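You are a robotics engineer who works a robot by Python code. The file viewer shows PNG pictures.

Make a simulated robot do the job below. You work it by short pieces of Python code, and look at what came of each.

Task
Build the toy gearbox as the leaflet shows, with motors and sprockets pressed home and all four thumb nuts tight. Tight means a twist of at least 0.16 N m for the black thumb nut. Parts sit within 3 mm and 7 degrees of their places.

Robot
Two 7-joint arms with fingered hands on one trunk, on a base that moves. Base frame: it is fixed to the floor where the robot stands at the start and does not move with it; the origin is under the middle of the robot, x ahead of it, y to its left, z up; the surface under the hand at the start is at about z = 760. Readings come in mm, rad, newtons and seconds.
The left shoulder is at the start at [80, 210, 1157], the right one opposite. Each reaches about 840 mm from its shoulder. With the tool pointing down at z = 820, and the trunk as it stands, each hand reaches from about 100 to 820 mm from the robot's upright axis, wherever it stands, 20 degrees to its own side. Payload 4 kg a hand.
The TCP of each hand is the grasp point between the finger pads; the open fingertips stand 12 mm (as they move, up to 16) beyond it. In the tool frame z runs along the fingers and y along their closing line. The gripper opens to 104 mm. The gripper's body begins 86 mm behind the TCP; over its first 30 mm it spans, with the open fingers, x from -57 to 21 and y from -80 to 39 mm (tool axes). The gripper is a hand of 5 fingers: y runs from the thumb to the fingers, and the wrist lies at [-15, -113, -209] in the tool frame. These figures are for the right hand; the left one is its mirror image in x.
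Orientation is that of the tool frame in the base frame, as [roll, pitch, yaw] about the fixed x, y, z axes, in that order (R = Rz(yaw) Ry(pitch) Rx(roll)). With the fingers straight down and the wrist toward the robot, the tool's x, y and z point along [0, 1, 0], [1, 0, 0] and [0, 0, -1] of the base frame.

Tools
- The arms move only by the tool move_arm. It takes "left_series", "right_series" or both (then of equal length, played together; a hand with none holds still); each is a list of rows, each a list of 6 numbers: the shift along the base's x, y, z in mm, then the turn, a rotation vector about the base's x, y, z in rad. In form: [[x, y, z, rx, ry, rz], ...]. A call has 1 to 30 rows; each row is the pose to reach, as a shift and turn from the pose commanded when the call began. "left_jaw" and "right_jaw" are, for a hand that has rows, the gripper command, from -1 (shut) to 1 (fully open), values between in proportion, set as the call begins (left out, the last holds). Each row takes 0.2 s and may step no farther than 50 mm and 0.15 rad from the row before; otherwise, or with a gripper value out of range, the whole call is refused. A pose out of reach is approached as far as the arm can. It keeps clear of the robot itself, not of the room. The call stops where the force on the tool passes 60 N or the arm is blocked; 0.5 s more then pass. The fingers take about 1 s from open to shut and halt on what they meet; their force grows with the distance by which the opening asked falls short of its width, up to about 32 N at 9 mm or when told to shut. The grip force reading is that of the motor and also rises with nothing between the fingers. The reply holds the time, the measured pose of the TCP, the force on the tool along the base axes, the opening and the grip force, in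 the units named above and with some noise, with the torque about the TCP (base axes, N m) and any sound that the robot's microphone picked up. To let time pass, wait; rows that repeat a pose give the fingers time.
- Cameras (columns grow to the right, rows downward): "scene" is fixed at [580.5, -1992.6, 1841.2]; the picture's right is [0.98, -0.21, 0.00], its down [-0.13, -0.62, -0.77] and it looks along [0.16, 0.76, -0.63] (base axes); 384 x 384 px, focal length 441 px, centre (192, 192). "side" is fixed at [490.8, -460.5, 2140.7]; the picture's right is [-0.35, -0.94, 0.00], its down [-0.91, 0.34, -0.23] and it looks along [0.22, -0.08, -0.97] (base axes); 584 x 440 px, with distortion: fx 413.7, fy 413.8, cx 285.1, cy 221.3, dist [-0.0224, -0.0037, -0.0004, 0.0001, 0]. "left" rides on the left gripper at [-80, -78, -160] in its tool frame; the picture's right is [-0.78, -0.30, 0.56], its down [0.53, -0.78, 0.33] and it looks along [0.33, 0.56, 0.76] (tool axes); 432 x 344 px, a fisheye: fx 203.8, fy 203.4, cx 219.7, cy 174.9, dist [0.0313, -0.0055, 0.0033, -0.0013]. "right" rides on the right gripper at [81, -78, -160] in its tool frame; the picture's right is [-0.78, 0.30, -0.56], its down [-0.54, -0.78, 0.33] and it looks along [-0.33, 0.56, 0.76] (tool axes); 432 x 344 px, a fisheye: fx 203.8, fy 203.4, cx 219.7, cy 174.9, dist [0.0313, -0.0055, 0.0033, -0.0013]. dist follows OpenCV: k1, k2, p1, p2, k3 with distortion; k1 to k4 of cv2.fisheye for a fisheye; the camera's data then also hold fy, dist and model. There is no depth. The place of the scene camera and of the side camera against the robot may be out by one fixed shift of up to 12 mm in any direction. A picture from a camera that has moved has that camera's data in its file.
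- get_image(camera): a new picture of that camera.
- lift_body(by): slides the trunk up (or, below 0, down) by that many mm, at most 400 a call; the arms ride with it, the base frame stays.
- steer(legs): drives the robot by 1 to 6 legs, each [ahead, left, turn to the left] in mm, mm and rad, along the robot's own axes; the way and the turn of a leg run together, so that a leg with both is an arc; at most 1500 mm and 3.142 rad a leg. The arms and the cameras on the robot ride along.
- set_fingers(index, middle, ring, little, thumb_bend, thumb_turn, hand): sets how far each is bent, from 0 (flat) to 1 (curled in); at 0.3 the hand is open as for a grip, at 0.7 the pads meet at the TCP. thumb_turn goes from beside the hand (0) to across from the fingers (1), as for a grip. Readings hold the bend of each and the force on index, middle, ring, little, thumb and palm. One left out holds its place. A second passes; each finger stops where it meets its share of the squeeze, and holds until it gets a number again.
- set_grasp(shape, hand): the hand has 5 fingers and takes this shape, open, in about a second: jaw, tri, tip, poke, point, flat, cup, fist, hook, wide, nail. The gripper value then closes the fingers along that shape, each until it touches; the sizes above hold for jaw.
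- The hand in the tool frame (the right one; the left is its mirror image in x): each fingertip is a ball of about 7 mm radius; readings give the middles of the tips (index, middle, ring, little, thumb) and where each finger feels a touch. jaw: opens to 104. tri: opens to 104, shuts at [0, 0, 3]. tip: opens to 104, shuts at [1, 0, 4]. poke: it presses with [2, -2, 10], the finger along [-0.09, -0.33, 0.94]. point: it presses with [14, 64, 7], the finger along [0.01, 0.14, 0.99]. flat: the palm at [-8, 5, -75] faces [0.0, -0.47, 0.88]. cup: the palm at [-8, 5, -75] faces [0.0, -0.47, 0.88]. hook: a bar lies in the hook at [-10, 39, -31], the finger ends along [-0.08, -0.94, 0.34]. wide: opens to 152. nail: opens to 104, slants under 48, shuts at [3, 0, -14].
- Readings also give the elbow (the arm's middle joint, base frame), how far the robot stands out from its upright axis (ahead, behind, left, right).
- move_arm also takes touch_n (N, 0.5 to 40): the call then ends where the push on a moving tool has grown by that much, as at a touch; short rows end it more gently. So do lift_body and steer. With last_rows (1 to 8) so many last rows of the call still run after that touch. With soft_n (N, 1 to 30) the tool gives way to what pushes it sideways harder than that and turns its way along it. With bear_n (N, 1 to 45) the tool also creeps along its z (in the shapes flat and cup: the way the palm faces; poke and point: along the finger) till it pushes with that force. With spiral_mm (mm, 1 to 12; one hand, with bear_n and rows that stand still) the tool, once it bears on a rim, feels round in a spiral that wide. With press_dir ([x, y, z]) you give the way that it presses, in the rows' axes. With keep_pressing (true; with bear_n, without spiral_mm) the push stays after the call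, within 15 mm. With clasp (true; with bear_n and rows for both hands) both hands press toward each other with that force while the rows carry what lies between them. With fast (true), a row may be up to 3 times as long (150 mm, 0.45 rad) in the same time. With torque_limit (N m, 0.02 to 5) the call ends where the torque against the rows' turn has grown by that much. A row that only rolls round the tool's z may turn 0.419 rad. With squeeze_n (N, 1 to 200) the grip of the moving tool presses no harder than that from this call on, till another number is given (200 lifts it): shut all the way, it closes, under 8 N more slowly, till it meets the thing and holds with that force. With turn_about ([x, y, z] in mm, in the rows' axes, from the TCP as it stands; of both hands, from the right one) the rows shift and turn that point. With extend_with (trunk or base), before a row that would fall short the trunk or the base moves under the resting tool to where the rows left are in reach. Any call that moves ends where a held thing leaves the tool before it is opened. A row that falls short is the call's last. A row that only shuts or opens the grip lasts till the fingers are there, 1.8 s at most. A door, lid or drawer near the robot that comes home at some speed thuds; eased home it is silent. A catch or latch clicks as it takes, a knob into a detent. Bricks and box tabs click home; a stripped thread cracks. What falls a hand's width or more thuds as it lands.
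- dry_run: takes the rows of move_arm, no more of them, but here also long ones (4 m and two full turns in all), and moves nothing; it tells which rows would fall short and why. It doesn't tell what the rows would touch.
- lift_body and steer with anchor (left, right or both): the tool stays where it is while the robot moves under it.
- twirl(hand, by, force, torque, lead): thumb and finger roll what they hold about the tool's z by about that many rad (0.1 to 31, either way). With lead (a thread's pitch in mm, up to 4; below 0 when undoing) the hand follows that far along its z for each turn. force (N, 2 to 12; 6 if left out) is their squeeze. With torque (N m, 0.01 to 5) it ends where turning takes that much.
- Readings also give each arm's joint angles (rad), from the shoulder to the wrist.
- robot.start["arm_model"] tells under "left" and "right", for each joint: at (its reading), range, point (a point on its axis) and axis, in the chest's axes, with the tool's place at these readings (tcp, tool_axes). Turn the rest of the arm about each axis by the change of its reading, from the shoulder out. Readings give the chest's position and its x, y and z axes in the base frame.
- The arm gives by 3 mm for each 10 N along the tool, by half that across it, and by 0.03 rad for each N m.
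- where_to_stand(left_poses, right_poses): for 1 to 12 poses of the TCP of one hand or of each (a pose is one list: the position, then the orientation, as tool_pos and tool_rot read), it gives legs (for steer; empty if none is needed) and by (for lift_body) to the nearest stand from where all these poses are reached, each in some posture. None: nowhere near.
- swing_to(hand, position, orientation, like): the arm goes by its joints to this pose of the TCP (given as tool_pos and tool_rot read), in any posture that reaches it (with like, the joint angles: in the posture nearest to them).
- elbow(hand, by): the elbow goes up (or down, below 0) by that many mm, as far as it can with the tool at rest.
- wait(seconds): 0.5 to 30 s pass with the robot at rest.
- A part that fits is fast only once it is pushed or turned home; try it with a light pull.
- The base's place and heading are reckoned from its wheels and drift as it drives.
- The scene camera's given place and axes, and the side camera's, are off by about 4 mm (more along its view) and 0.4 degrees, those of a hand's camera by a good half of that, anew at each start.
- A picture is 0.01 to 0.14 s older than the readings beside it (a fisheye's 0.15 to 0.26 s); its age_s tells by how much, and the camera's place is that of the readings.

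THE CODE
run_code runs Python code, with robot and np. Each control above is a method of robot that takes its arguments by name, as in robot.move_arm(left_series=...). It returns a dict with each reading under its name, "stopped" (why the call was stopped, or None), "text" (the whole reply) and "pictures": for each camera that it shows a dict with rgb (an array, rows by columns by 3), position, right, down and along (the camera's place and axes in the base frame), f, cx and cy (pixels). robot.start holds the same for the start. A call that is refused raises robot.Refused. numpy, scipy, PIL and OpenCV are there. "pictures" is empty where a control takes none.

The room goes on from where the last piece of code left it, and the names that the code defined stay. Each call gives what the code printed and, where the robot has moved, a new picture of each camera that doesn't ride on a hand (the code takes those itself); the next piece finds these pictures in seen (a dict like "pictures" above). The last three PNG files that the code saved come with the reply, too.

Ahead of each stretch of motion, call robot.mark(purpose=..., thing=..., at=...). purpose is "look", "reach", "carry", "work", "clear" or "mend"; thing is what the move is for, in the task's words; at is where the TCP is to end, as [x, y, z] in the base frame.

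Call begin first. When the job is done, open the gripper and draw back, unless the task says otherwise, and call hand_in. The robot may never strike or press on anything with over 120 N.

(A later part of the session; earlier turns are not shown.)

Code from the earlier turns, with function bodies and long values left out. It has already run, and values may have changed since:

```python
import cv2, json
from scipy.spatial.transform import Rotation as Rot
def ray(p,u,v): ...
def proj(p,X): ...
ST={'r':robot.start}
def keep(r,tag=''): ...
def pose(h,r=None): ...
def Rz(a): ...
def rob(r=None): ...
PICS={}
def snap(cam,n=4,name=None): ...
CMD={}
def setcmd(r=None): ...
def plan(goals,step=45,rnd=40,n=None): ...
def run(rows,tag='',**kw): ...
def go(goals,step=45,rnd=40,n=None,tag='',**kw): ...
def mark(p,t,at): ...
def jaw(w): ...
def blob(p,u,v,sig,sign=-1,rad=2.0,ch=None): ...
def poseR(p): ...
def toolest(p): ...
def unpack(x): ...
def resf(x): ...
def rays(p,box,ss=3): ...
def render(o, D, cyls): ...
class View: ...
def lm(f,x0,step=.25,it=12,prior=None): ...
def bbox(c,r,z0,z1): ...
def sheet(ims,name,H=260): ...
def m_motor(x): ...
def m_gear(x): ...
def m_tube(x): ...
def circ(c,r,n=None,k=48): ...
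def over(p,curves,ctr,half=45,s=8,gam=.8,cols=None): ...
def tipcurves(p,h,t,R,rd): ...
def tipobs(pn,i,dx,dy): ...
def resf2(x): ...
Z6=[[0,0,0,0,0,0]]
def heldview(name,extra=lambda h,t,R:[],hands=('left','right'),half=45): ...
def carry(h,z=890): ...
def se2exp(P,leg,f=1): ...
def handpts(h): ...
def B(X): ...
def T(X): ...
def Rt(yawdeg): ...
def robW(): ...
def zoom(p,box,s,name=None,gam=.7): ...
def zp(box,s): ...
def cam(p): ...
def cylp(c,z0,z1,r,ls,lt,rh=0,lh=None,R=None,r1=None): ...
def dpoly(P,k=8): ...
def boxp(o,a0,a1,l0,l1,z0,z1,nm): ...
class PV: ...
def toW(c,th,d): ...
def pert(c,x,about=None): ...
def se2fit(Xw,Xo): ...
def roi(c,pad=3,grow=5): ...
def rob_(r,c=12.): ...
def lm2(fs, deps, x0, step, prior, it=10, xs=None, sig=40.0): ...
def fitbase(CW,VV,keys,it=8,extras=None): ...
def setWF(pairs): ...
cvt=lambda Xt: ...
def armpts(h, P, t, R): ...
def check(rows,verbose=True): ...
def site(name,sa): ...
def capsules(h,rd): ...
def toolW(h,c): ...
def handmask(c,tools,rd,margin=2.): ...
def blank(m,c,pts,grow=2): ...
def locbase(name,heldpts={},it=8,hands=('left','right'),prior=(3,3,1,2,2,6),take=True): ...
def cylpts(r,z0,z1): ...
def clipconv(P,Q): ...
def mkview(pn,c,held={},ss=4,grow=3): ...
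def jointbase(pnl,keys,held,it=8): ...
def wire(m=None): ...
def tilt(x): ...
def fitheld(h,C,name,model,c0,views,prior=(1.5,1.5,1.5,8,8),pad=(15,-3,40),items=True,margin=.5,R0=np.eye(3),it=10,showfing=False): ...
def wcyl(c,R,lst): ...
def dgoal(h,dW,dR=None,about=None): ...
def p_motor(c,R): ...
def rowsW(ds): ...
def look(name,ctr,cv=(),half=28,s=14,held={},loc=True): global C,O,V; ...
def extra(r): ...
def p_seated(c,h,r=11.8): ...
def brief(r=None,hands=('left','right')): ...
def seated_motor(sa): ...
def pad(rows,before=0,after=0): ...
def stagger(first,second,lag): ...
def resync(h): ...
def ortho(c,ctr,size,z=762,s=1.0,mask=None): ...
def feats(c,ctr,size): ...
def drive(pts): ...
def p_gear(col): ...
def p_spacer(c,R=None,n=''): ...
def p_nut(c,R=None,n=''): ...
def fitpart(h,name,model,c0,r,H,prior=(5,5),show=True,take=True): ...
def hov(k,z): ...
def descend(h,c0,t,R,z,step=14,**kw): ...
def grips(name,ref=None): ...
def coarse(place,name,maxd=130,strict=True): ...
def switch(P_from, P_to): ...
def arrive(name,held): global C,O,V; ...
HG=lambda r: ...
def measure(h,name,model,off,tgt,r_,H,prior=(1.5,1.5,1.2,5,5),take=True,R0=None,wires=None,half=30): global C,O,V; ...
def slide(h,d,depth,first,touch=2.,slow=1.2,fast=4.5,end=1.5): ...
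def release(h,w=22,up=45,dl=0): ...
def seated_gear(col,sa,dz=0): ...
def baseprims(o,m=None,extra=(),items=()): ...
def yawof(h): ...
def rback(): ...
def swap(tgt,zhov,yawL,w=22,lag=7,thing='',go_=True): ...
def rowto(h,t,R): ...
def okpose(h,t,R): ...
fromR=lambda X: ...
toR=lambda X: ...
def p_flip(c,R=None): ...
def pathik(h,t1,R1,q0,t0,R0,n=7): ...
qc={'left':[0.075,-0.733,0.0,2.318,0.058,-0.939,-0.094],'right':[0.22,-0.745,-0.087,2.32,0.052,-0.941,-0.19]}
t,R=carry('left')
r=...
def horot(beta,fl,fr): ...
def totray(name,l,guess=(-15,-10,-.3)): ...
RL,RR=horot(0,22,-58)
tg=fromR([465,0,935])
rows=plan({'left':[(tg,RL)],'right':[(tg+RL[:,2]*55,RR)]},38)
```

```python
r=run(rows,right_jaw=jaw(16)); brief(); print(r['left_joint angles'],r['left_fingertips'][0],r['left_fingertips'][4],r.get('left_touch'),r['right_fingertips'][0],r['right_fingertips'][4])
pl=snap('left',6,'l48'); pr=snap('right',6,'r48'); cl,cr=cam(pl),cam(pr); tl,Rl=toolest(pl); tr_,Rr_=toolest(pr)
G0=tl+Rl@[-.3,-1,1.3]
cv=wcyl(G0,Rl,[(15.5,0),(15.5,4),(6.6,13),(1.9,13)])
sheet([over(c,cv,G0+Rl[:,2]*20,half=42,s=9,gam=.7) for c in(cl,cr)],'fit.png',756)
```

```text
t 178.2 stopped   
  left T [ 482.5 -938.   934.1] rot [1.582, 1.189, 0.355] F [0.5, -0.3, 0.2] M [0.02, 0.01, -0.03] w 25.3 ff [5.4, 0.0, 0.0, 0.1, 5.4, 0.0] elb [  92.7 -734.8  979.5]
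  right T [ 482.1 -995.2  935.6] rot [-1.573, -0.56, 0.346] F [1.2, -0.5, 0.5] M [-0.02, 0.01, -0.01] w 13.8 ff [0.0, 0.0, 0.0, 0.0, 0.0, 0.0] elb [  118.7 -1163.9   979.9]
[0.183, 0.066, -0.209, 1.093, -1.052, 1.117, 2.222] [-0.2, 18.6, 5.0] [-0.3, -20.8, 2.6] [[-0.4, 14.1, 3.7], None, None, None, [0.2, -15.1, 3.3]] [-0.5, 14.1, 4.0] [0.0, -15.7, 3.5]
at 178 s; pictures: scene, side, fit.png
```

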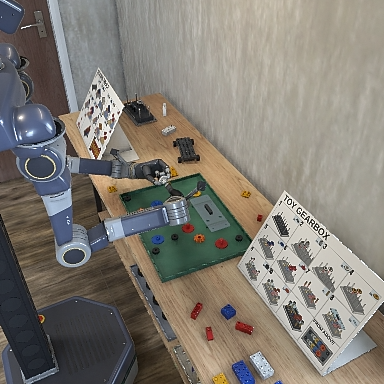

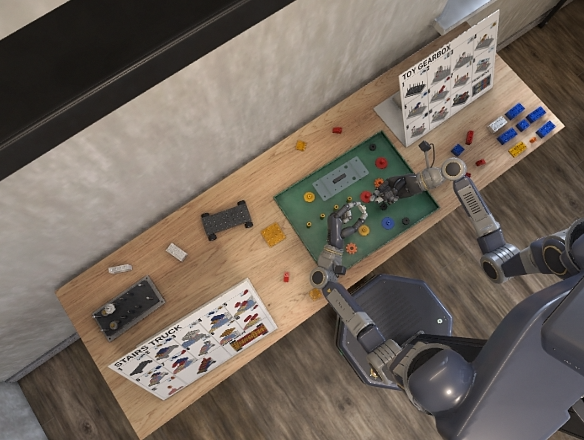

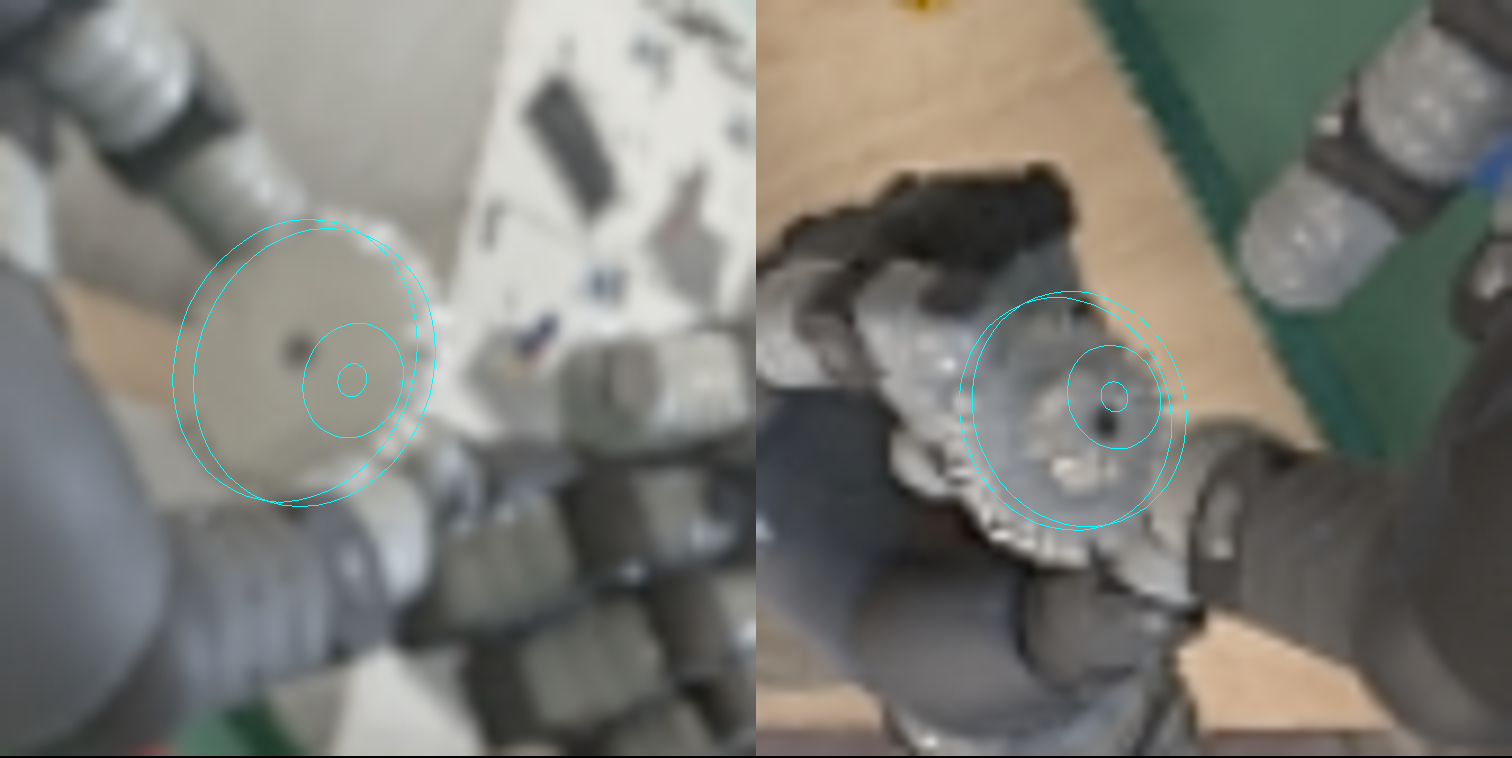

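```python
def gear_in_right(name,G0,Rl,seed=None):
    pr=snap('right',6,'r'+name); pl=snap('left',4,'l'+name); cr=cam(pr); cl=cam(pl); tr_,Rr_=toolest(pr); tl,Rl=toolest(pl)
    G0=tl+Rl@[-.3,-1,1.3]; u,v=proj(cr,G0+Rl[:,2]*13)[0]+(seed if seed is not None else np.zeros(2)); b=blob(pr,u,v,1.1,rad=3)
    o,d=ray(cr,b[0],b[1]); n=Rl[:,2]; P=o+d*((G0+n*13-o)@n)/(d@n); print('pinion top in right tool',Rr_.T@(P-tr_),'kin',Rr_.T@(G0+n*13-tr_),'blob',round(b[2],1))
    cv=wcyl(P-n*13,Rl,[(15.5,4),(6.6,13),(1.9,13)])
    sheet([over(cl,wcyl(G0,Rl,[(15.5,0)])+tipcurves(cl,'right',tr_,Rr_,ST['r']),G0+n*15,half=32,s=12,gam=.7),over(cr,cv,P,half=32,s=12,gam=.7)],'fit.png',768)
    return Rr_.T@(P-tr_),np.array(b[:2])-proj(cr,G0+n*13)[0]
Pt,sd_=gear_in_right('48',G0,Rl,np.array([-1,3.]))
d=CMD['right'][1]@(Pt-np.array([0,-.8,15.]))
r=go({'right':[(CMD['right'][0]+d,CMD['right'][1])]},step=10,right_jaw=jaw(13)); brief(); print(r['right_fingertips'][0],r['right_fingertips'][4])
Pt,sd_=gear_in_right('49',G0,Rl,sd_*.8)
```

```text
pinion top in right tool [ 0.1 -1.3 41.2] kin [ 0.2  2.6 41.2] blob 19.0
t 179.7 stopped   
  left T [ 482.5 -938.   934. ] rot [1.582, 1.189, 0.355] F [0.0, 0.1, -0.5] M [0.01, 0.04, 0.02] w 25.3 ff [5.3, 0.0, 0.0, 0.0, 5.5, 0.0] elb [  92.7 -734.8  979.5]
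  right T [ 482.  -969.1  936. ] rot [-1.573, -0.558, 0.346] F [0.4, 0.0, 0.3] M [-0.03, -0.01, 0.0] w 12.7 ff [0.0, 0.0, 0.0, 0.0, 0.0, 0.0] elb [  114.8 -1166.1   982.7]
[0.5, 13.3, 4.1] [-0.4, -14.4, 3.0]
pinion top in right tool [ 0.9 -1.1 15. ] kin [ 0.1  2.2 15. ] blob 11.0
at 180 s; pictures: scene, side, fit.png
```

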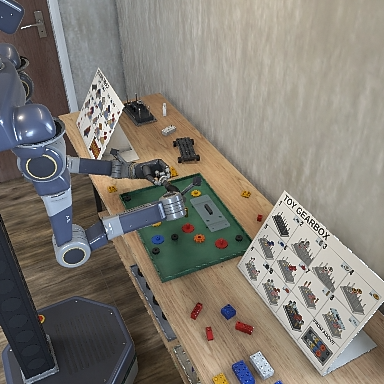

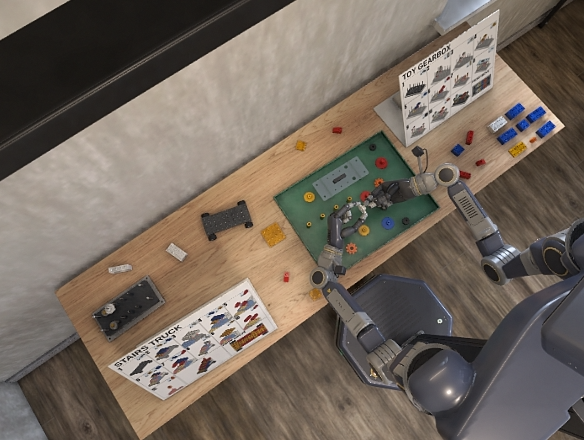

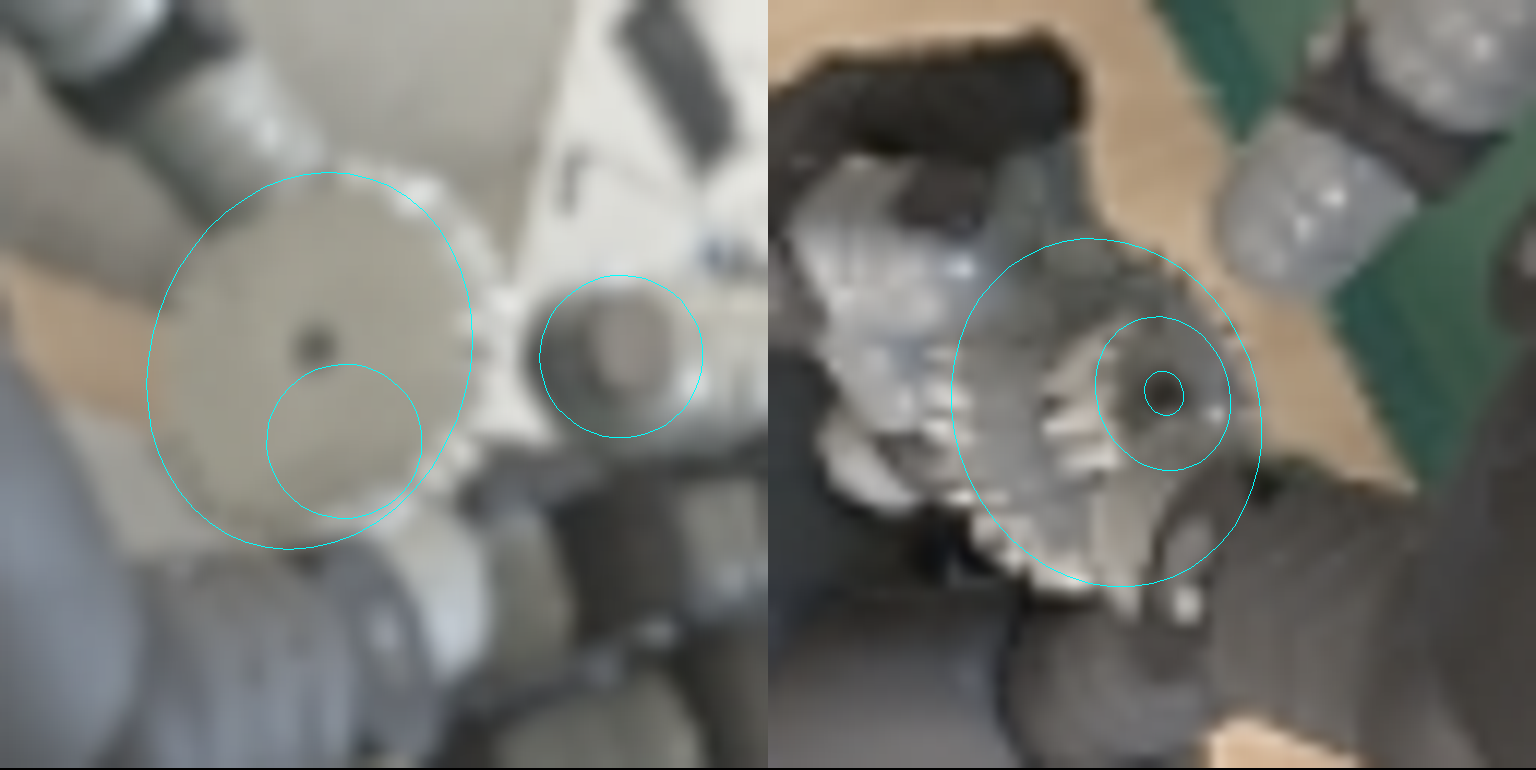

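```python
def p_gear3(o,c,R):
    # c: centre of the flat face, R[:,2]: toward the pinion; drawn for a camera at o
    if (o-c)@R[:,2]>0: return cylp(c,0,4,15.5,'gs','gt',R=R)+cylp(c,4,13,6.6,'ps','pt',rh=1.9,lh='hole',R=R)
    Rf=R@np.diag([1,-1,-1.]); return cylp(c,-13,-4,6.6,'ps','ps',R=Rf)+cylp(c,-4,0,15.5,'gs','gt',rh=1.9,lh='hole',R=Rf)
def fit_handover(name,x0=(0,0,0,0,-20)):
    pl,pr=PICS['l'+name],PICS['r'+name]; cs=[cam(pl),cam(pr)]; tl,Rl=toolest(pl); tr_,Rr_=toolest(pr); tools={'left':(tl,Rl),'right':(tr_,Rr_)}; Vs=[]
    for c in cs:
        G=tl+Rl@[0,-.6,3.5]; uv=proj(c,G+cylpts(19,-4,13)@Rl.T); m=np.zeros((344,432),np.uint8); cv2.fillPoly(m,[cv2.convexHull(uv.round().astype(np.int32))],1)
        own={c['cam']:tools[c['cam']]}; Vs.append(PV(c,(*(uv.min(0)-2),*(uv.max(0)+3)),m*handmask(c,own,pl['read'],-2.),ss=8,hp=.7))
    def gp(x): R=Rl@tilt(x[3:5]); return tl+Rl@(np.array([0,-.6,3.5])+x[:3])-R[:,2]*2,R
    hl=blob(pl,*proj(cs[0],gp(np.array(x0,float))[0])[0],1.2,rad=3); hr=blob(pr,*proj(cs[1],(lambda c,R:c+R[:,2]*13)(*gp(np.array(x0,float))))[0],1.1,rad=3)
    def holes(x): c,R=gp(x); return 150*np.r_[proj(cs[0],c)[0]-hl[:2],proj(cs[1],c+R[:,2]*13)[0]-hr[:2]]
    x,e,sd=lm2([(lambda x,v=v,c=c:v.fit(c,p_gear3(c['position'],*gp(x)))) for v,c in zip(Vs,cs)]+[lambda x:np.repeat(holes(x)/10,40)],[range(5)]*3,np.array(x0,float),[.3,.3,.3,2,2],[1.5,1,1,6,20],xs=[0,0,0,0,x0[4]])
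    c,R=gp(x); print(x,e,sd,holes(x)/150); print('face centre in right tool',Rr_.T@(c+4*R[:,2]-tr_),'axis',np.round(Rr_.T@R[:,2],3).tolist())
    sheet([over(k,wcyl(c,R,[(15.5,0),(15.5,4),(6.6,13)]),c+R[:,2]*8,half=30,s=13,gam=.7) for k in cs],'fit.png',780)
    return c,R,tr_,Rr_
gc,gR,tr_,Rr_=fit_handover('49')
```

```text
[-2.5 -0.8 -1.4  3.1  2.7] [7.4496355056762695, 10.13493537902832, 6.106165725375551] [0.1 0.2 0.4 1.5 2.3] [ 0.3 -0.2  0.7 -0.4]
face centre in right tool [ 0.1 -0.1 25.2] axis [-0.038, 0.027, -0.999]
at 180 s; pictures: fit.png
```

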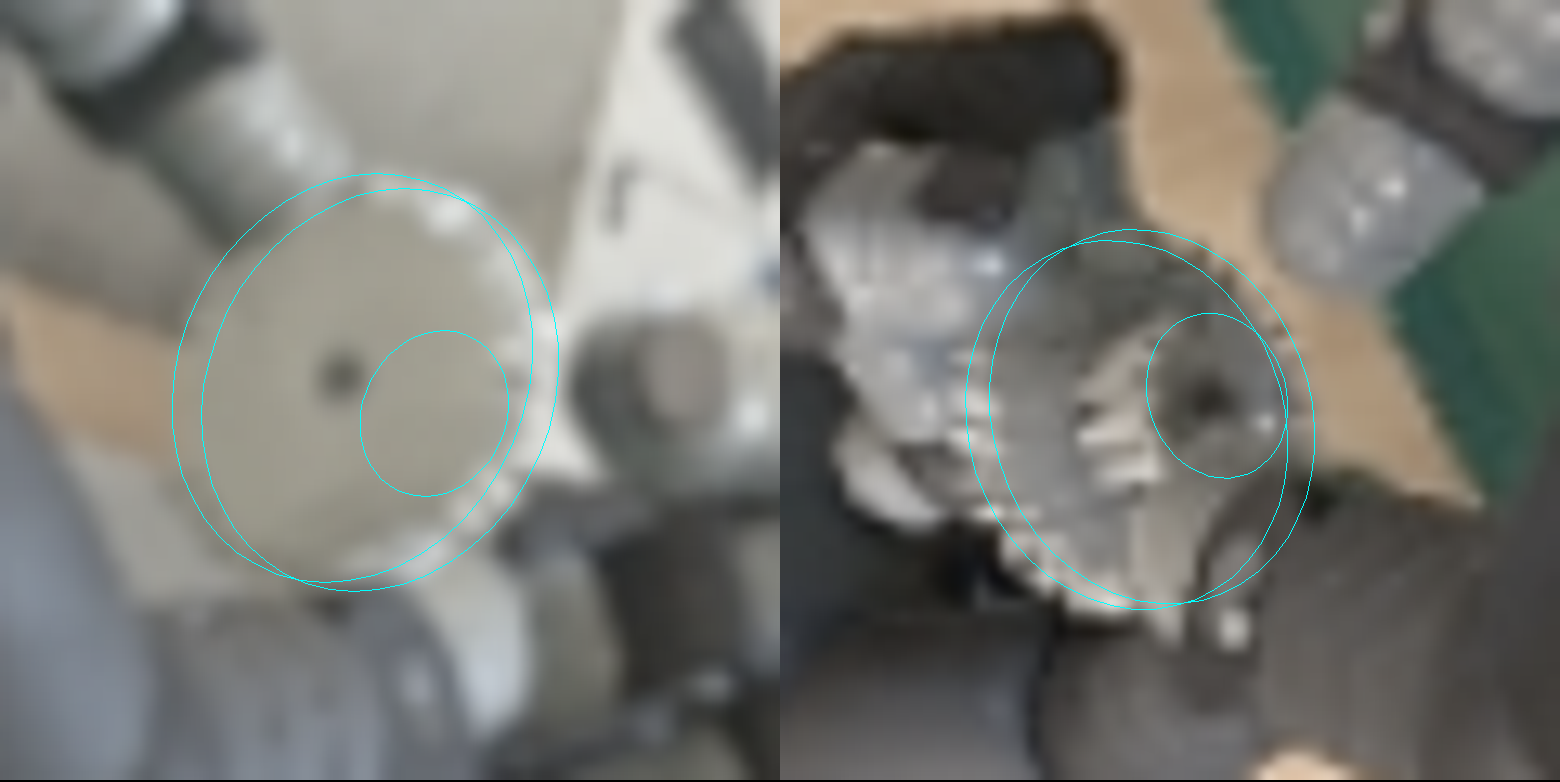

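```python
fc=Rr_.T@(gc+4*gR[:,2]-tr_); d=CMD['right'][1]@(fc-np.array([0,-.6,12.2]))
r=run({'right':[np.r_[d*f,0,0,0] for f in (.25,.5,.72,.9,1)]},touch_n=2.5); brief(); print(r.get('right_touch'),r.get('left_touch'))
snap('left',5,'l50'); snap('right',5,'r50'); gc,gR,tr_,Rr_=fit_handover('50',(-2.5,-.8,-1.4,0,0))
```

```text
t 181.2 stopped   
  left T [ 482.5 -938.   934. ] rot [1.582, 1.189, 0.355] F [0.7, 0.7, -1.1] M [0.01, -0.01, 0.01] w 25.3 ff [5.3, 0.0, 0.0, 0.0, 5.4, 0.0] elb [  92.7 -734.8  979.5]
  right T [ 482.4 -956.1  933.9] rot [-1.573, -0.56, 0.347] F [0.4, 0.4, 0.0] M [0.0, -0.01, 0.01] w 12.7 ff [0.0, 0.0, 0.0, 0.0, 0.0, 0.0] elb [  116.4 -1164.9   983.1]
None [[0.4, 13.4, 3.8], None, None, None, [0.2, -15.2, 3.2]]
[-1.9 -0.7 -0.9  6.5  2.2] [6.579301357269287, 9.917922973632812, 3.636931502676194] [0.1 0.2 0.3 1.6 2. ] [-0.   0.1  0.5 -0.1]
face centre in right tool [ 0.4 -0.9 12.3] axis [-0.072, 0.016, -0.997]
at 181 s; pictures: scene, side, fit.png
```

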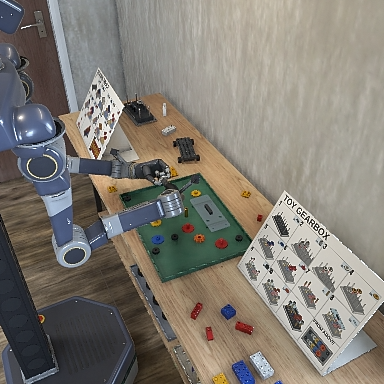

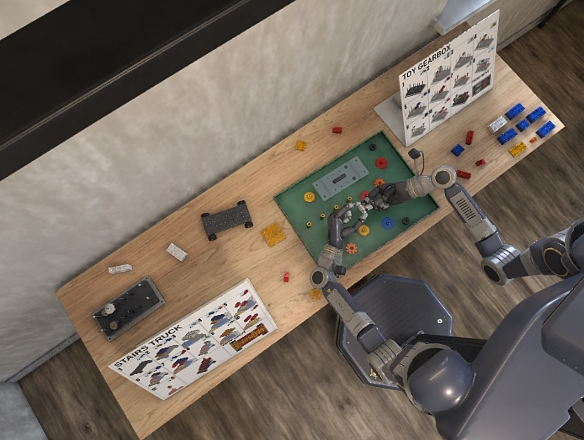

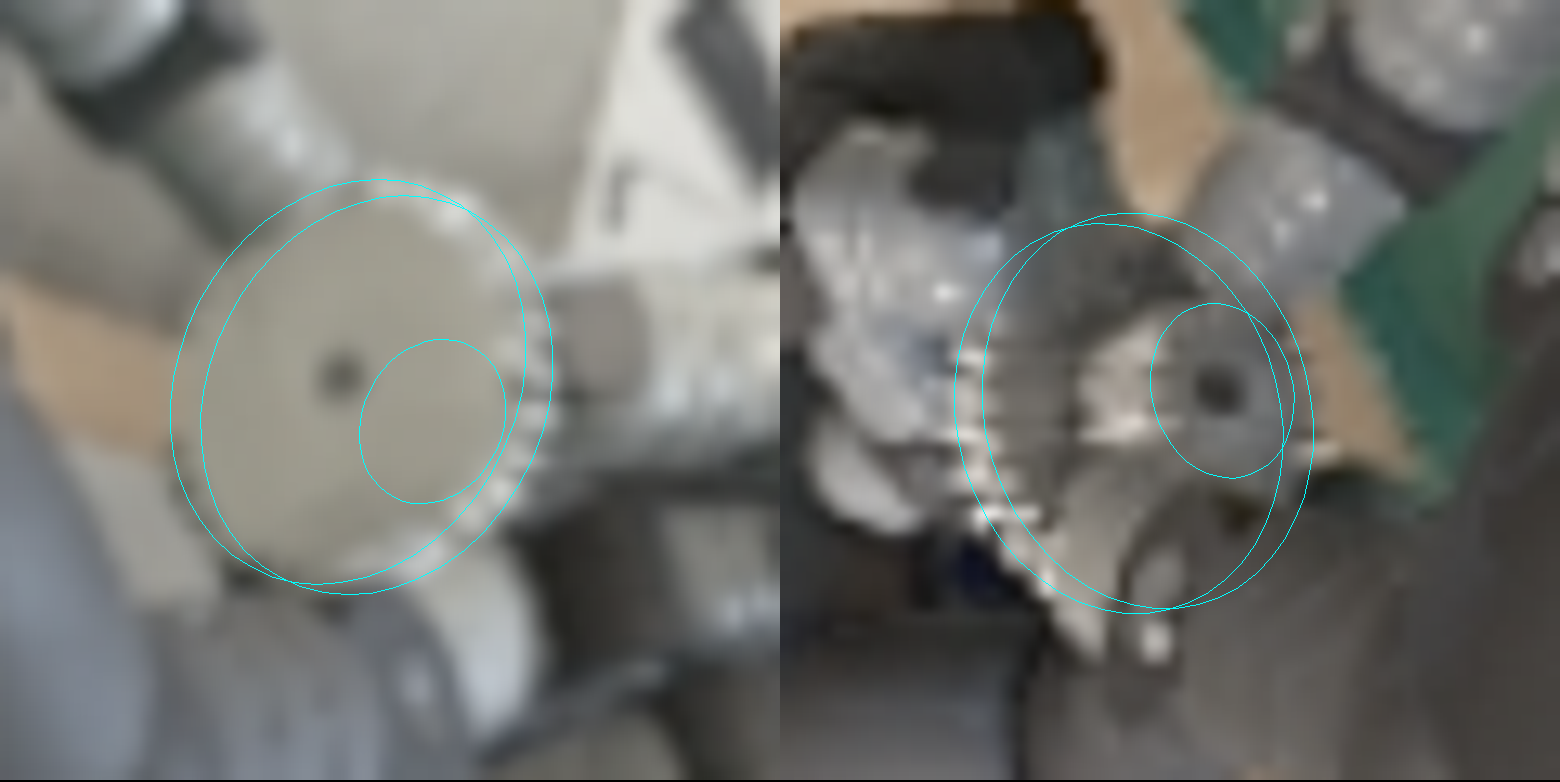

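```python
r=run({'right':Z6},right_jaw=-1,squeeze_n=7); brief(); print(r['right_grip_force'],r['right_fingertips'][0],r['right_fingertips'][4],r.get('right_touch'),r.get('left_touch'))
snap('left',5,'l51'); snap('right',5,'r51'); gc,gR,tr_,Rr_=fit_handover('51',(-2.2,-.8,-1.1,0,0))
```

```text
t 182.3 stopped   
  left T [ 482.3 -938.3  934. ] rot [1.582, 1.189, 0.355] F [-0.3, -0.2, 0.5] M [-0.04, -0.01, -0.01] w 25.6 ff [5.6, 0.0, 0.0, 0.0, 5.2, 0.0] elb [  92.7 -734.8  979.5]
  right T [ 482.4 -956.1  933.8] rot [-1.573, -0.56, 0.344] F [0.4, 0.0, -0.6] M [0.0, -0.01, 0.01] w 7.9 ff [6.8, 0.0, 0.0, 0.1, 6.2, 0.0] elb [  116.4 -1164.9   983.1]
6.9 [0.5, 12.4, 4.4] [-0.3, -14.0, 3.3] [[-0.1, 13.1, 12.0], None, None, None, [0.2, -15.2, 11.2]] [[0.5, 15.3, 5.4], None, None, None, [-0.8, -15.3, 3.0]]
[-2.  -0.4 -0.7  7.4  2.7] [6.468630790710449, 9.487409591674805, 3.276212849768203] [0.1 0.2 0.3 1.4 2.1] [-0.1 -0.   0.4 -0.2]
face centre in right tool [ 0.4 -1.2 11.9] axis [-0.081, 0.02, -0.997]
at 182 s; pictures: scene, side, fit.png
```

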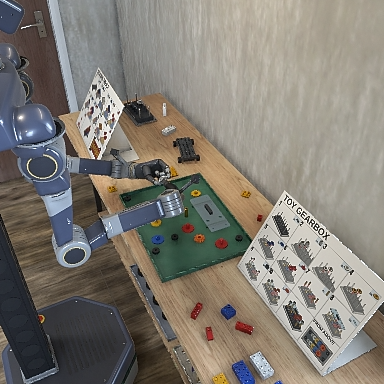

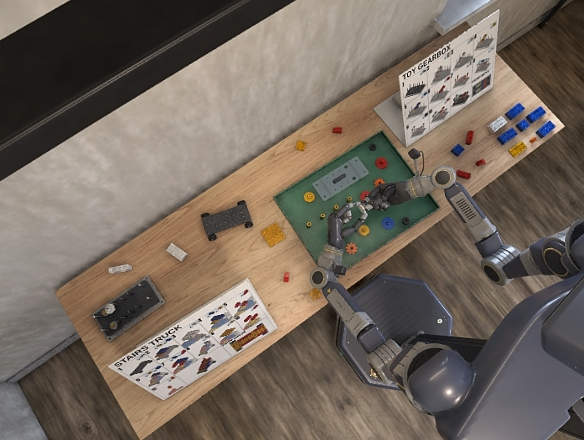

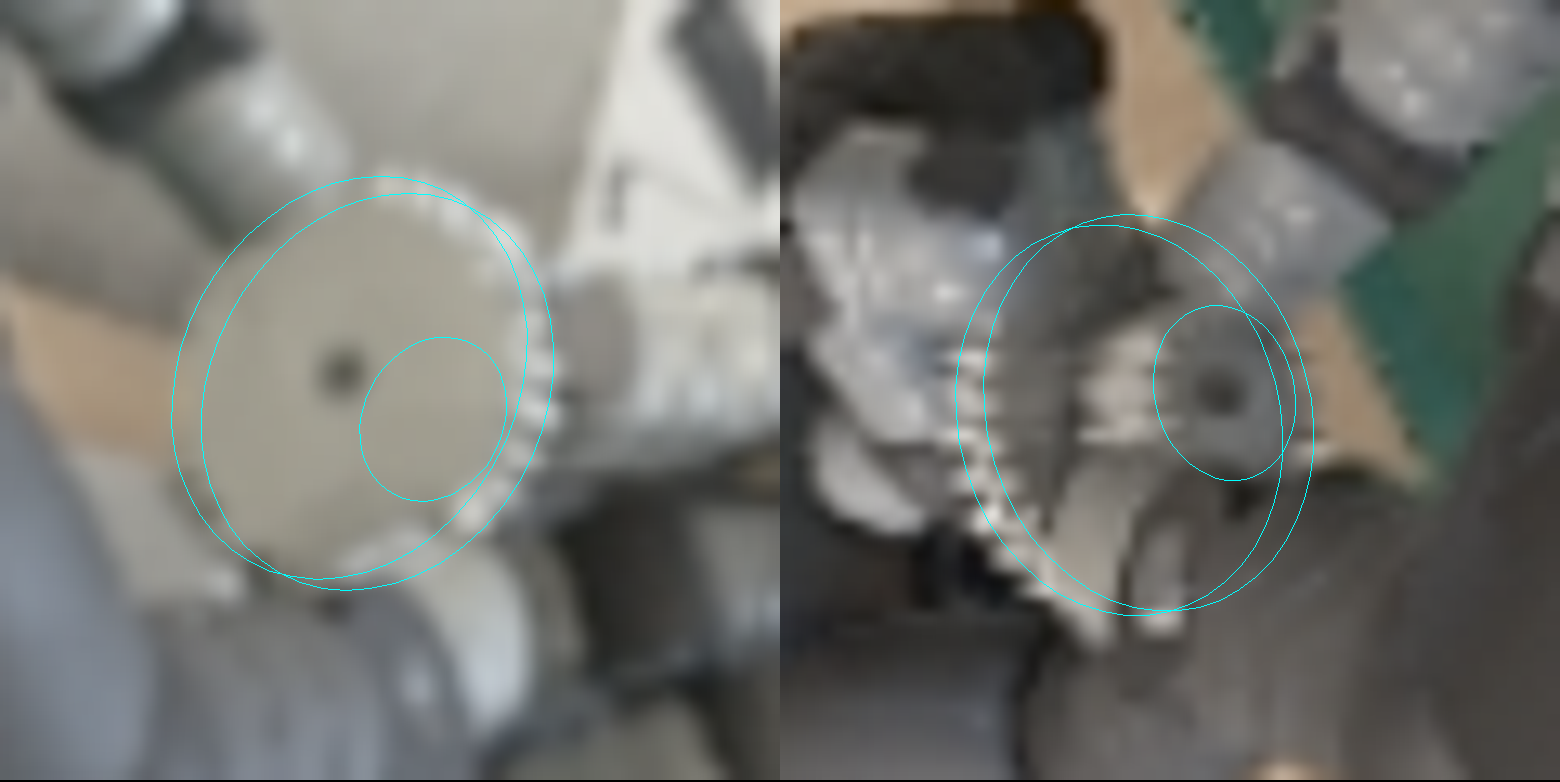

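```python
zr=CMD['right'][1][:,2]
r=run({'right':[np.r_[-zr*s_,0,0,0] for s_ in (0,0,2,10,22,30)]},right_jaw=jaw(22)); brief()
r=keep(robot.set_grasp(shape='nail',hand='right')); print(r['right_fingertips'],r['right_gripper_width'])
r=run({'right':Z6},right_jaw=jaw(24)); print(r['right_fingertips'],r['right_gripper_width'],r['right_bend']); brief()
pl=snap('left',5,'l52'); pr=snap('right',5,'r52'); cl,cr=cam(pl),cam(pr); tr_,Rr_=toolest(pr)
sheet([over(c,tipcurves(c,'right',tr_,Rr_,r)+[np.array([tr_])],tr_+Rr_@[0,0,-5],half=48,s=8,gam=.7) for c in(cl,cr)],'fit.png',768)
```

```text
t 184.6 stopped   
  left T [ 481.9 -940.9  934.5] rot [1.582, 1.189, 0.355] F [0.0, -0.3, 0.0] M [-0.01, 0.0, -0.01] w 25.6 ff [5.4, 0.1, 0.0, 0.0, 5.4, 0.0] elb [  92.7 -734.8  979.5]
  right T [ 482.2 -987.6  934.9] rot [-1.571, -0.56, 0.341] F [-0.1, -0.4, -0.2] M [-0.04, -0.01, 0.01] w 21.1 ff [0.0, 0.1, 0.0, 0.0, 0.0, 0.0] elb [  120.  -1164.8   982.9]
[[-0.5, 58.6, 2.3], [-7.7, -4.2, -46.8], [-25.1, -7.1, -55.6], [-35.6, -8.5, -62.2], [-0.5, -59.0, 1.9]] 92.0
[[3.3, 17.9, -13.2], [-9.2, -3.2, -48.3], [-25.1, -7.1, -55.6], [-35.6, -8.5, -62.2], [2.1, -20.2, -15.5]] 24.3 [0.72, 0.93, 0.95, 0.96, 0.5, 1.0]
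t 187.8 stopped   
  left T [ 481.9 -940.9  934.5] rot [1.582, 1.189, 0.355] F [0.1, 0.4, -0.7] M [-0.02, 0.02, 0.01] w 25.6 ff [5.6, 0.0, 0.0, 0.0, 5.7, 0.0] elb [  92.7 -734.8  979.5]
  right T [ 483.1 -986.8  934.9] rot [-1.573, -0.561, 0.345] F [0.1, 0.9, -0.2] M [0.01, 0.0, 0.0] w 24.3 ff [0.0, 0.0, 0.0, 0.0, 0.1, 0.0] elb [  120.  -1164.8   982.9]
at 188 s; pictures: scene, side, fit.png
```

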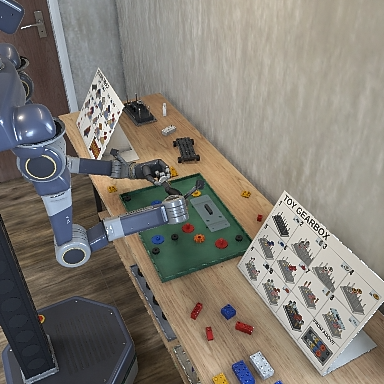

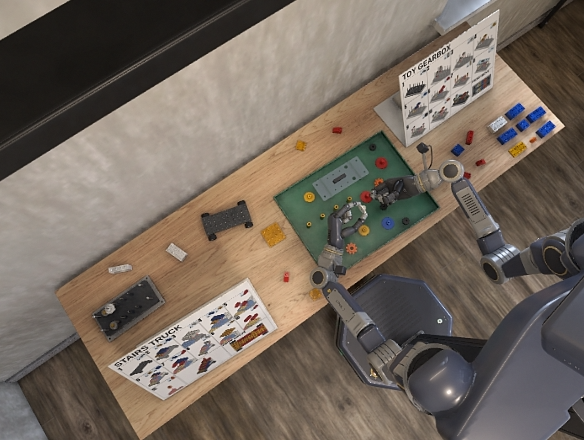

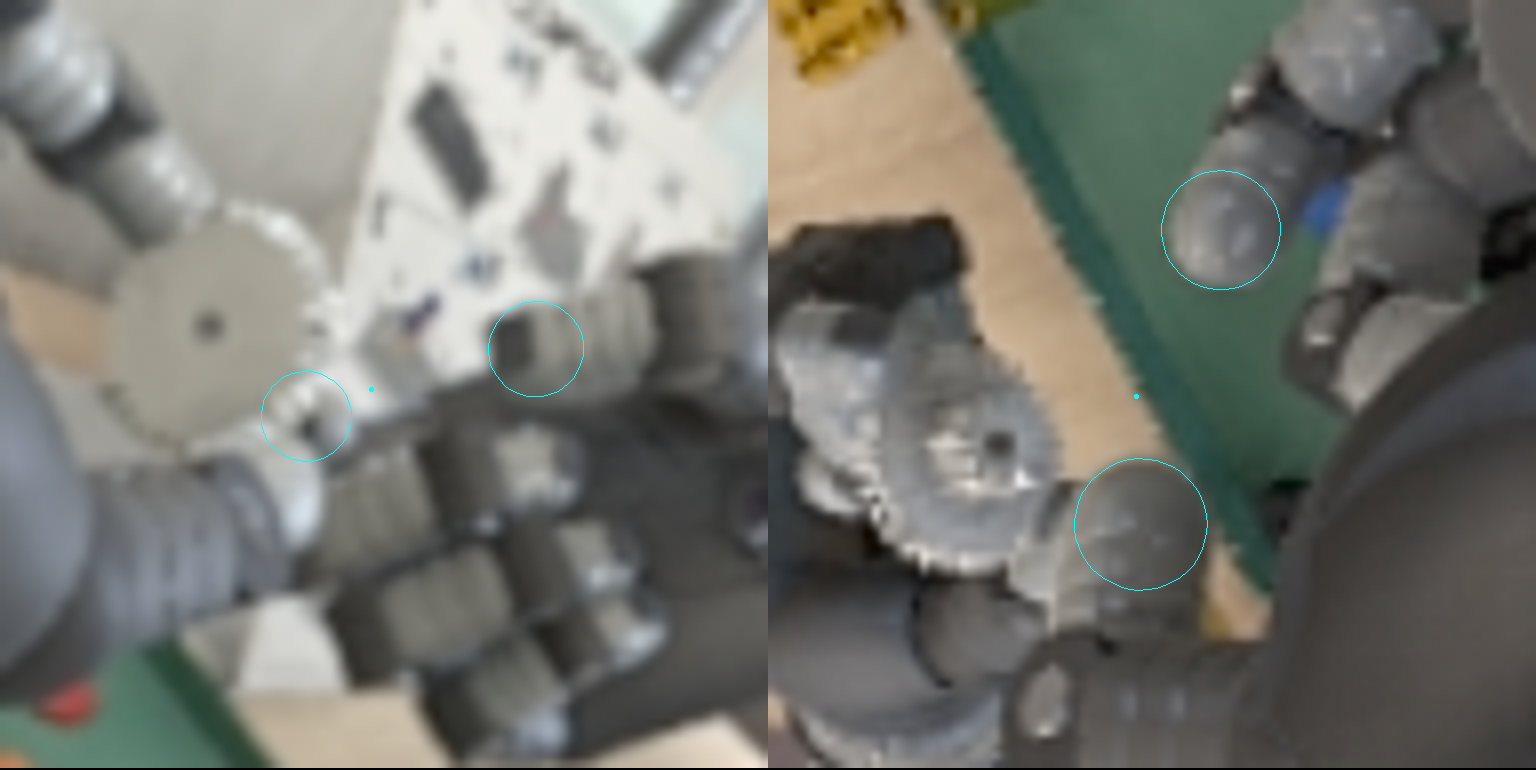

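```python
gc,gR,tr_,Rr_=fit_handover('52',(-2.2,-.6,-.8,0,0))
fc=Rr_.T@(gc+4*gR[:,2]-tr_); d=CMD['right'][1]@(fc-np.array([2.7,-.9,10.]))
r=go({'right':[(CMD['right'][0]+d,CMD['right'][1])]},step=10,right_jaw=jaw(15)); brief(hands=('right',)); print(r['right_fingertips'],r['right_gripper_width'])
snap('left',5,'l53'); snap('right',5,'r53'); gc,gR,tr_,Rr_=fit_handover('53',(-2.2,-.6,-.8,0,0))
```

```text
[-1.6  0.2 -0.3 -2.5 -1.6] [7.7131829261779785, 11.87686824798584, 3.4284607116912524] [0.1 0.2 0.4 1.8 2.5] [-0.   0.   0.4 -0.2]
face centre in right tool [ 0.6 -1.1 40.6] axis [0.024, -0.006, -1.0]
t 189.3 stopped   
  right T [ 480.3 -956.2  934.6] rot [-1.573, -0.561, 0.345] F [-0.2, 0.9, 0.1] M [0.01, -0.01, -0.04] w 15.7 ff [0.0, 0.1, 0.0, 0.0, 0.1, 0.0] elb [  114.6 -1166.5   982.3]
[[2.8, 15.7, -13.8], [-7.3, -4.4, -47.0], [-25.1, -6.2, -55.3], [-37.6, -7.9, -61.6], [2.0, -14.6, -15.4]] 15.7
[-3.  -0.5 -1.9 -3.4  5.1] [8.445358276367188, 10.013980865478516, 6.16939867337826] [0.1 0.2 0.3 1.5 1.8] [ 0.5 -0.4  0.5 -0.2]
face centre in right tool [ 1.5 -1.2 11.8] axis [0.021, 0.062, -0.998]
at 189 s; pictures: scene, side, fit.png
```

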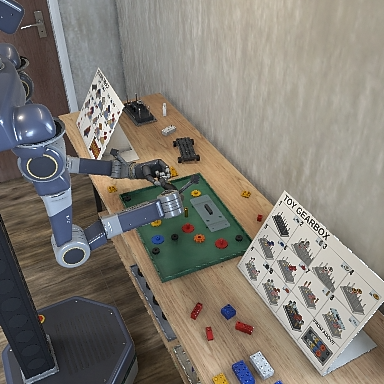

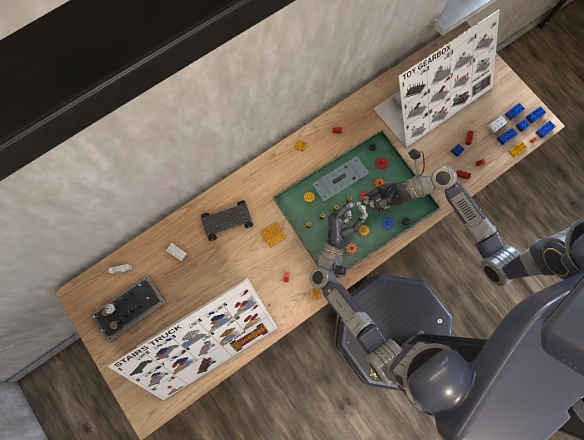

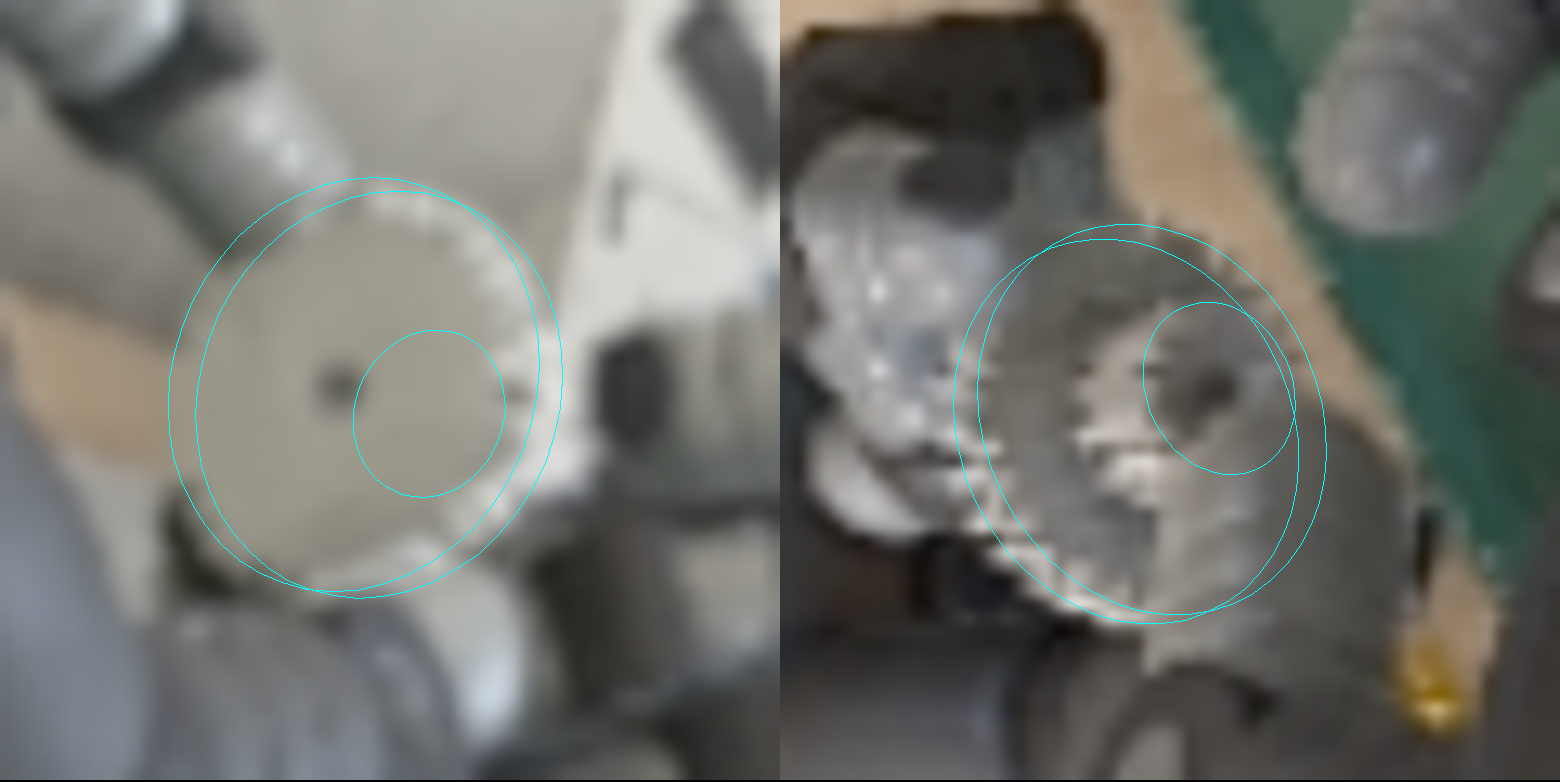

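```python
d=CMD['right'][1]@(np.array([2.0,-1.3,10.8])-np.array([2.4,0,-4.6]))
r=run({'right':[np.r_[d*f,0,0,0] for f in (.22,.48,.7,.86,.95,1)]},touch_n=2); brief(); print(r.get('right_touch'),r.get('left_touch'))
snap('left',5,'l54'); snap('right',5,'r54'); gc,gR,tr_,Rr_=fit_handover('54',(-2.2,-.6,-.8,0,0))
```

```text
t 190.7 stopped   
  left T [ 482.  -940.8  934.5] rot [1.582, 1.189, 0.355] F [0.4, -0.4, -0.8] M [0.0, 0.01, -0.04] w 25.6 ff [5.6, 0.0, 0.0, 0.0, 5.6, 0.0] elb [  92.7 -734.8  979.5]
  right T [ 477.7 -940.5  934.8] rot [-1.573, -0.561, 0.345] F [0.4, -0.3, -0.6] M [0.01, 0.01, 0.03] w 15.7 ff [0.0, 0.0, 0.0, 0.0, 0.0, 0.1] elb [  111.9 -1164.8   981.5]
None [[0.6, 15.0, 4.2], None, None, None, [0.1, -15.3, 3.1]]
[-2.2 -0.2 -1.2 -0.2 -4.7] [7.2439045906066895, 9.384381294250488, 6.708815707470524] [0.1 0.2 0.3 1.5 2. ] [-0.1 -0.2  1.   0.1]
face centre in right tool [ 2.6  0.1 -5. ] axis [0.008, -0.04, -0.999]
at 191 s; pictures: scene, side, fit.png
```

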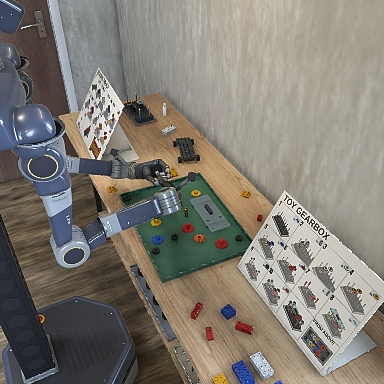

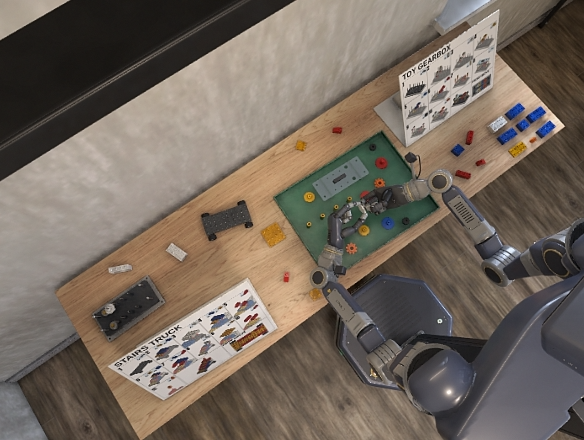

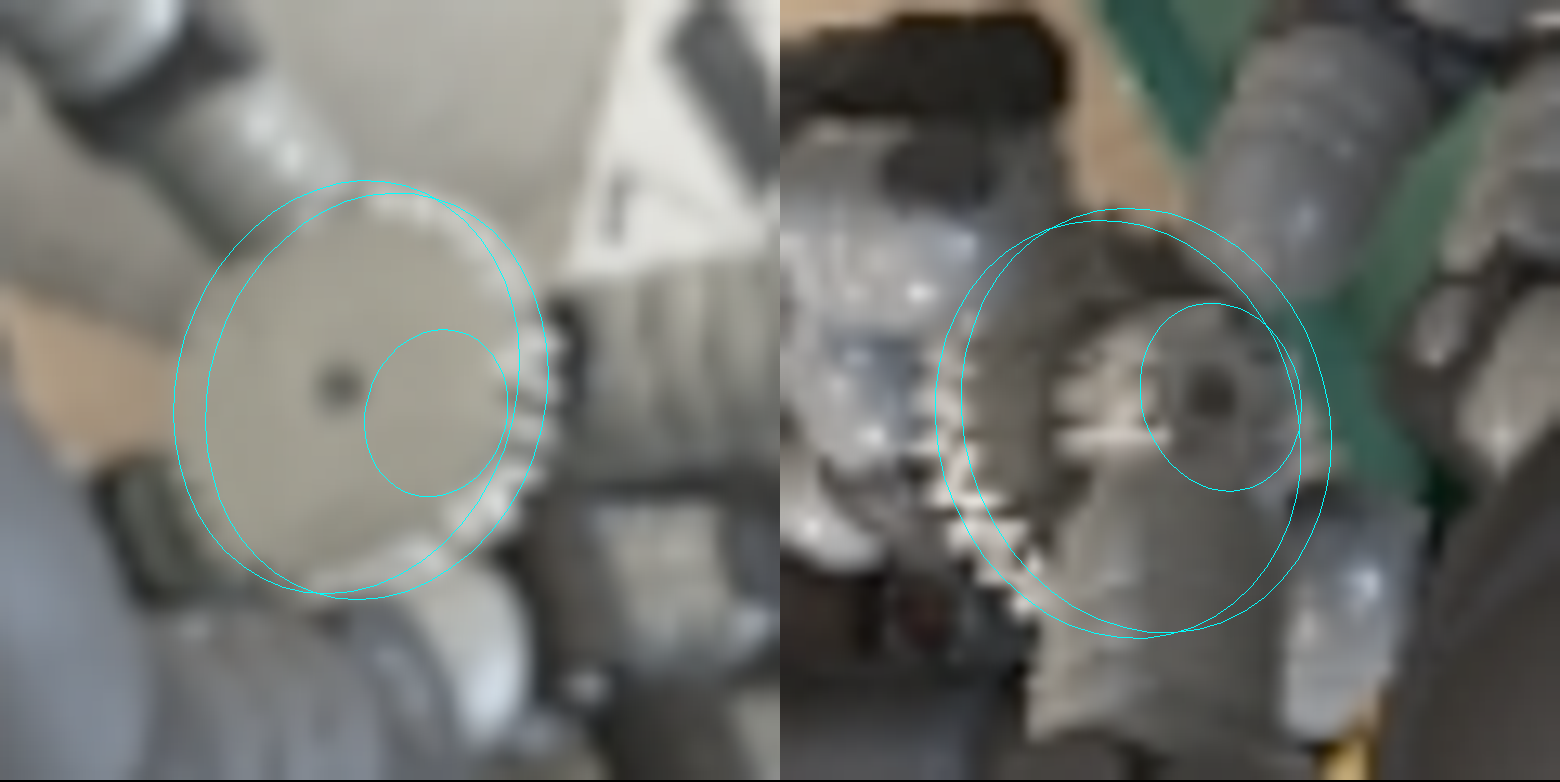

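```python
zr=CMD['right'][1][:,2]
r=run({'right':[np.r_[zr*1.0,0,0,0]]}); print(r['right_finger forces'],r.get('right_touch'))
r=run({'right':Z6},right_jaw=-1,squeeze_n=7); brief(); print(r['right_grip_force'],r['right_fingertips'],r.get('right_touch'),r.get('left_touch'))
snap('left',5,'l55'); snap('right',5,'r55'); gc,gR,tr_,Rr_=fit_handover('55',(-2.2,-.6,-.8,0,0))
```

```text
[0.0, 0.1, 0.0, 0.0, 0.0, 0.0] None
t 192.2 stopped   
  left T [ 481.8 -940.9  934.7] rot [1.582, 1.189, 0.355] F [-0.6, 0.1, 0.8] M [0.0, 0.0, -0.01] w 25.6 ff [5.6, 0.0, 0.0, 0.0, 5.8, 0.0] elb [  92.7 -734.8  979.5]
  right T [ 478.5 -939.7  935. ] rot [-1.573, -0.56, 0.344] F [0.8, 0.1, -0.3] M [-0.04, 0.02, 0.04] w 7.9 ff [5.0, 0.1, 0.0, 0.0, 3.8, 0.0] elb [  111.9 -1164.8   981.5]
6.7 [[3.6, 10.5, -13.6], [-8.6, -3.3, -51.0], [-24.7, -7.4, -58.6], [-35.9, -7.8, -65.5], [3.2, -11.2, -16.4]] [[1.8, 5.1, -11.9], None, None, None, [1.5, -5.9, -13.7]] [[0.3, 15.1, 4.5], None, None, None, [-0.1, -15.3, 3.2]]
[-1.9  0.3 -0.2  1.5 -6.1] [6.947453022003174, 8.396963119506836, 6.674075520858754] [0.1 0.2 0.3 1.5 2.2] [-0.2 -0.1  0.2 -0.9]
face centre in right tool [ 2.5  0.2 -6.8] axis [-0.006, -0.057, -0.998]
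at 192 s; pictures: scene, side, fit.png
```

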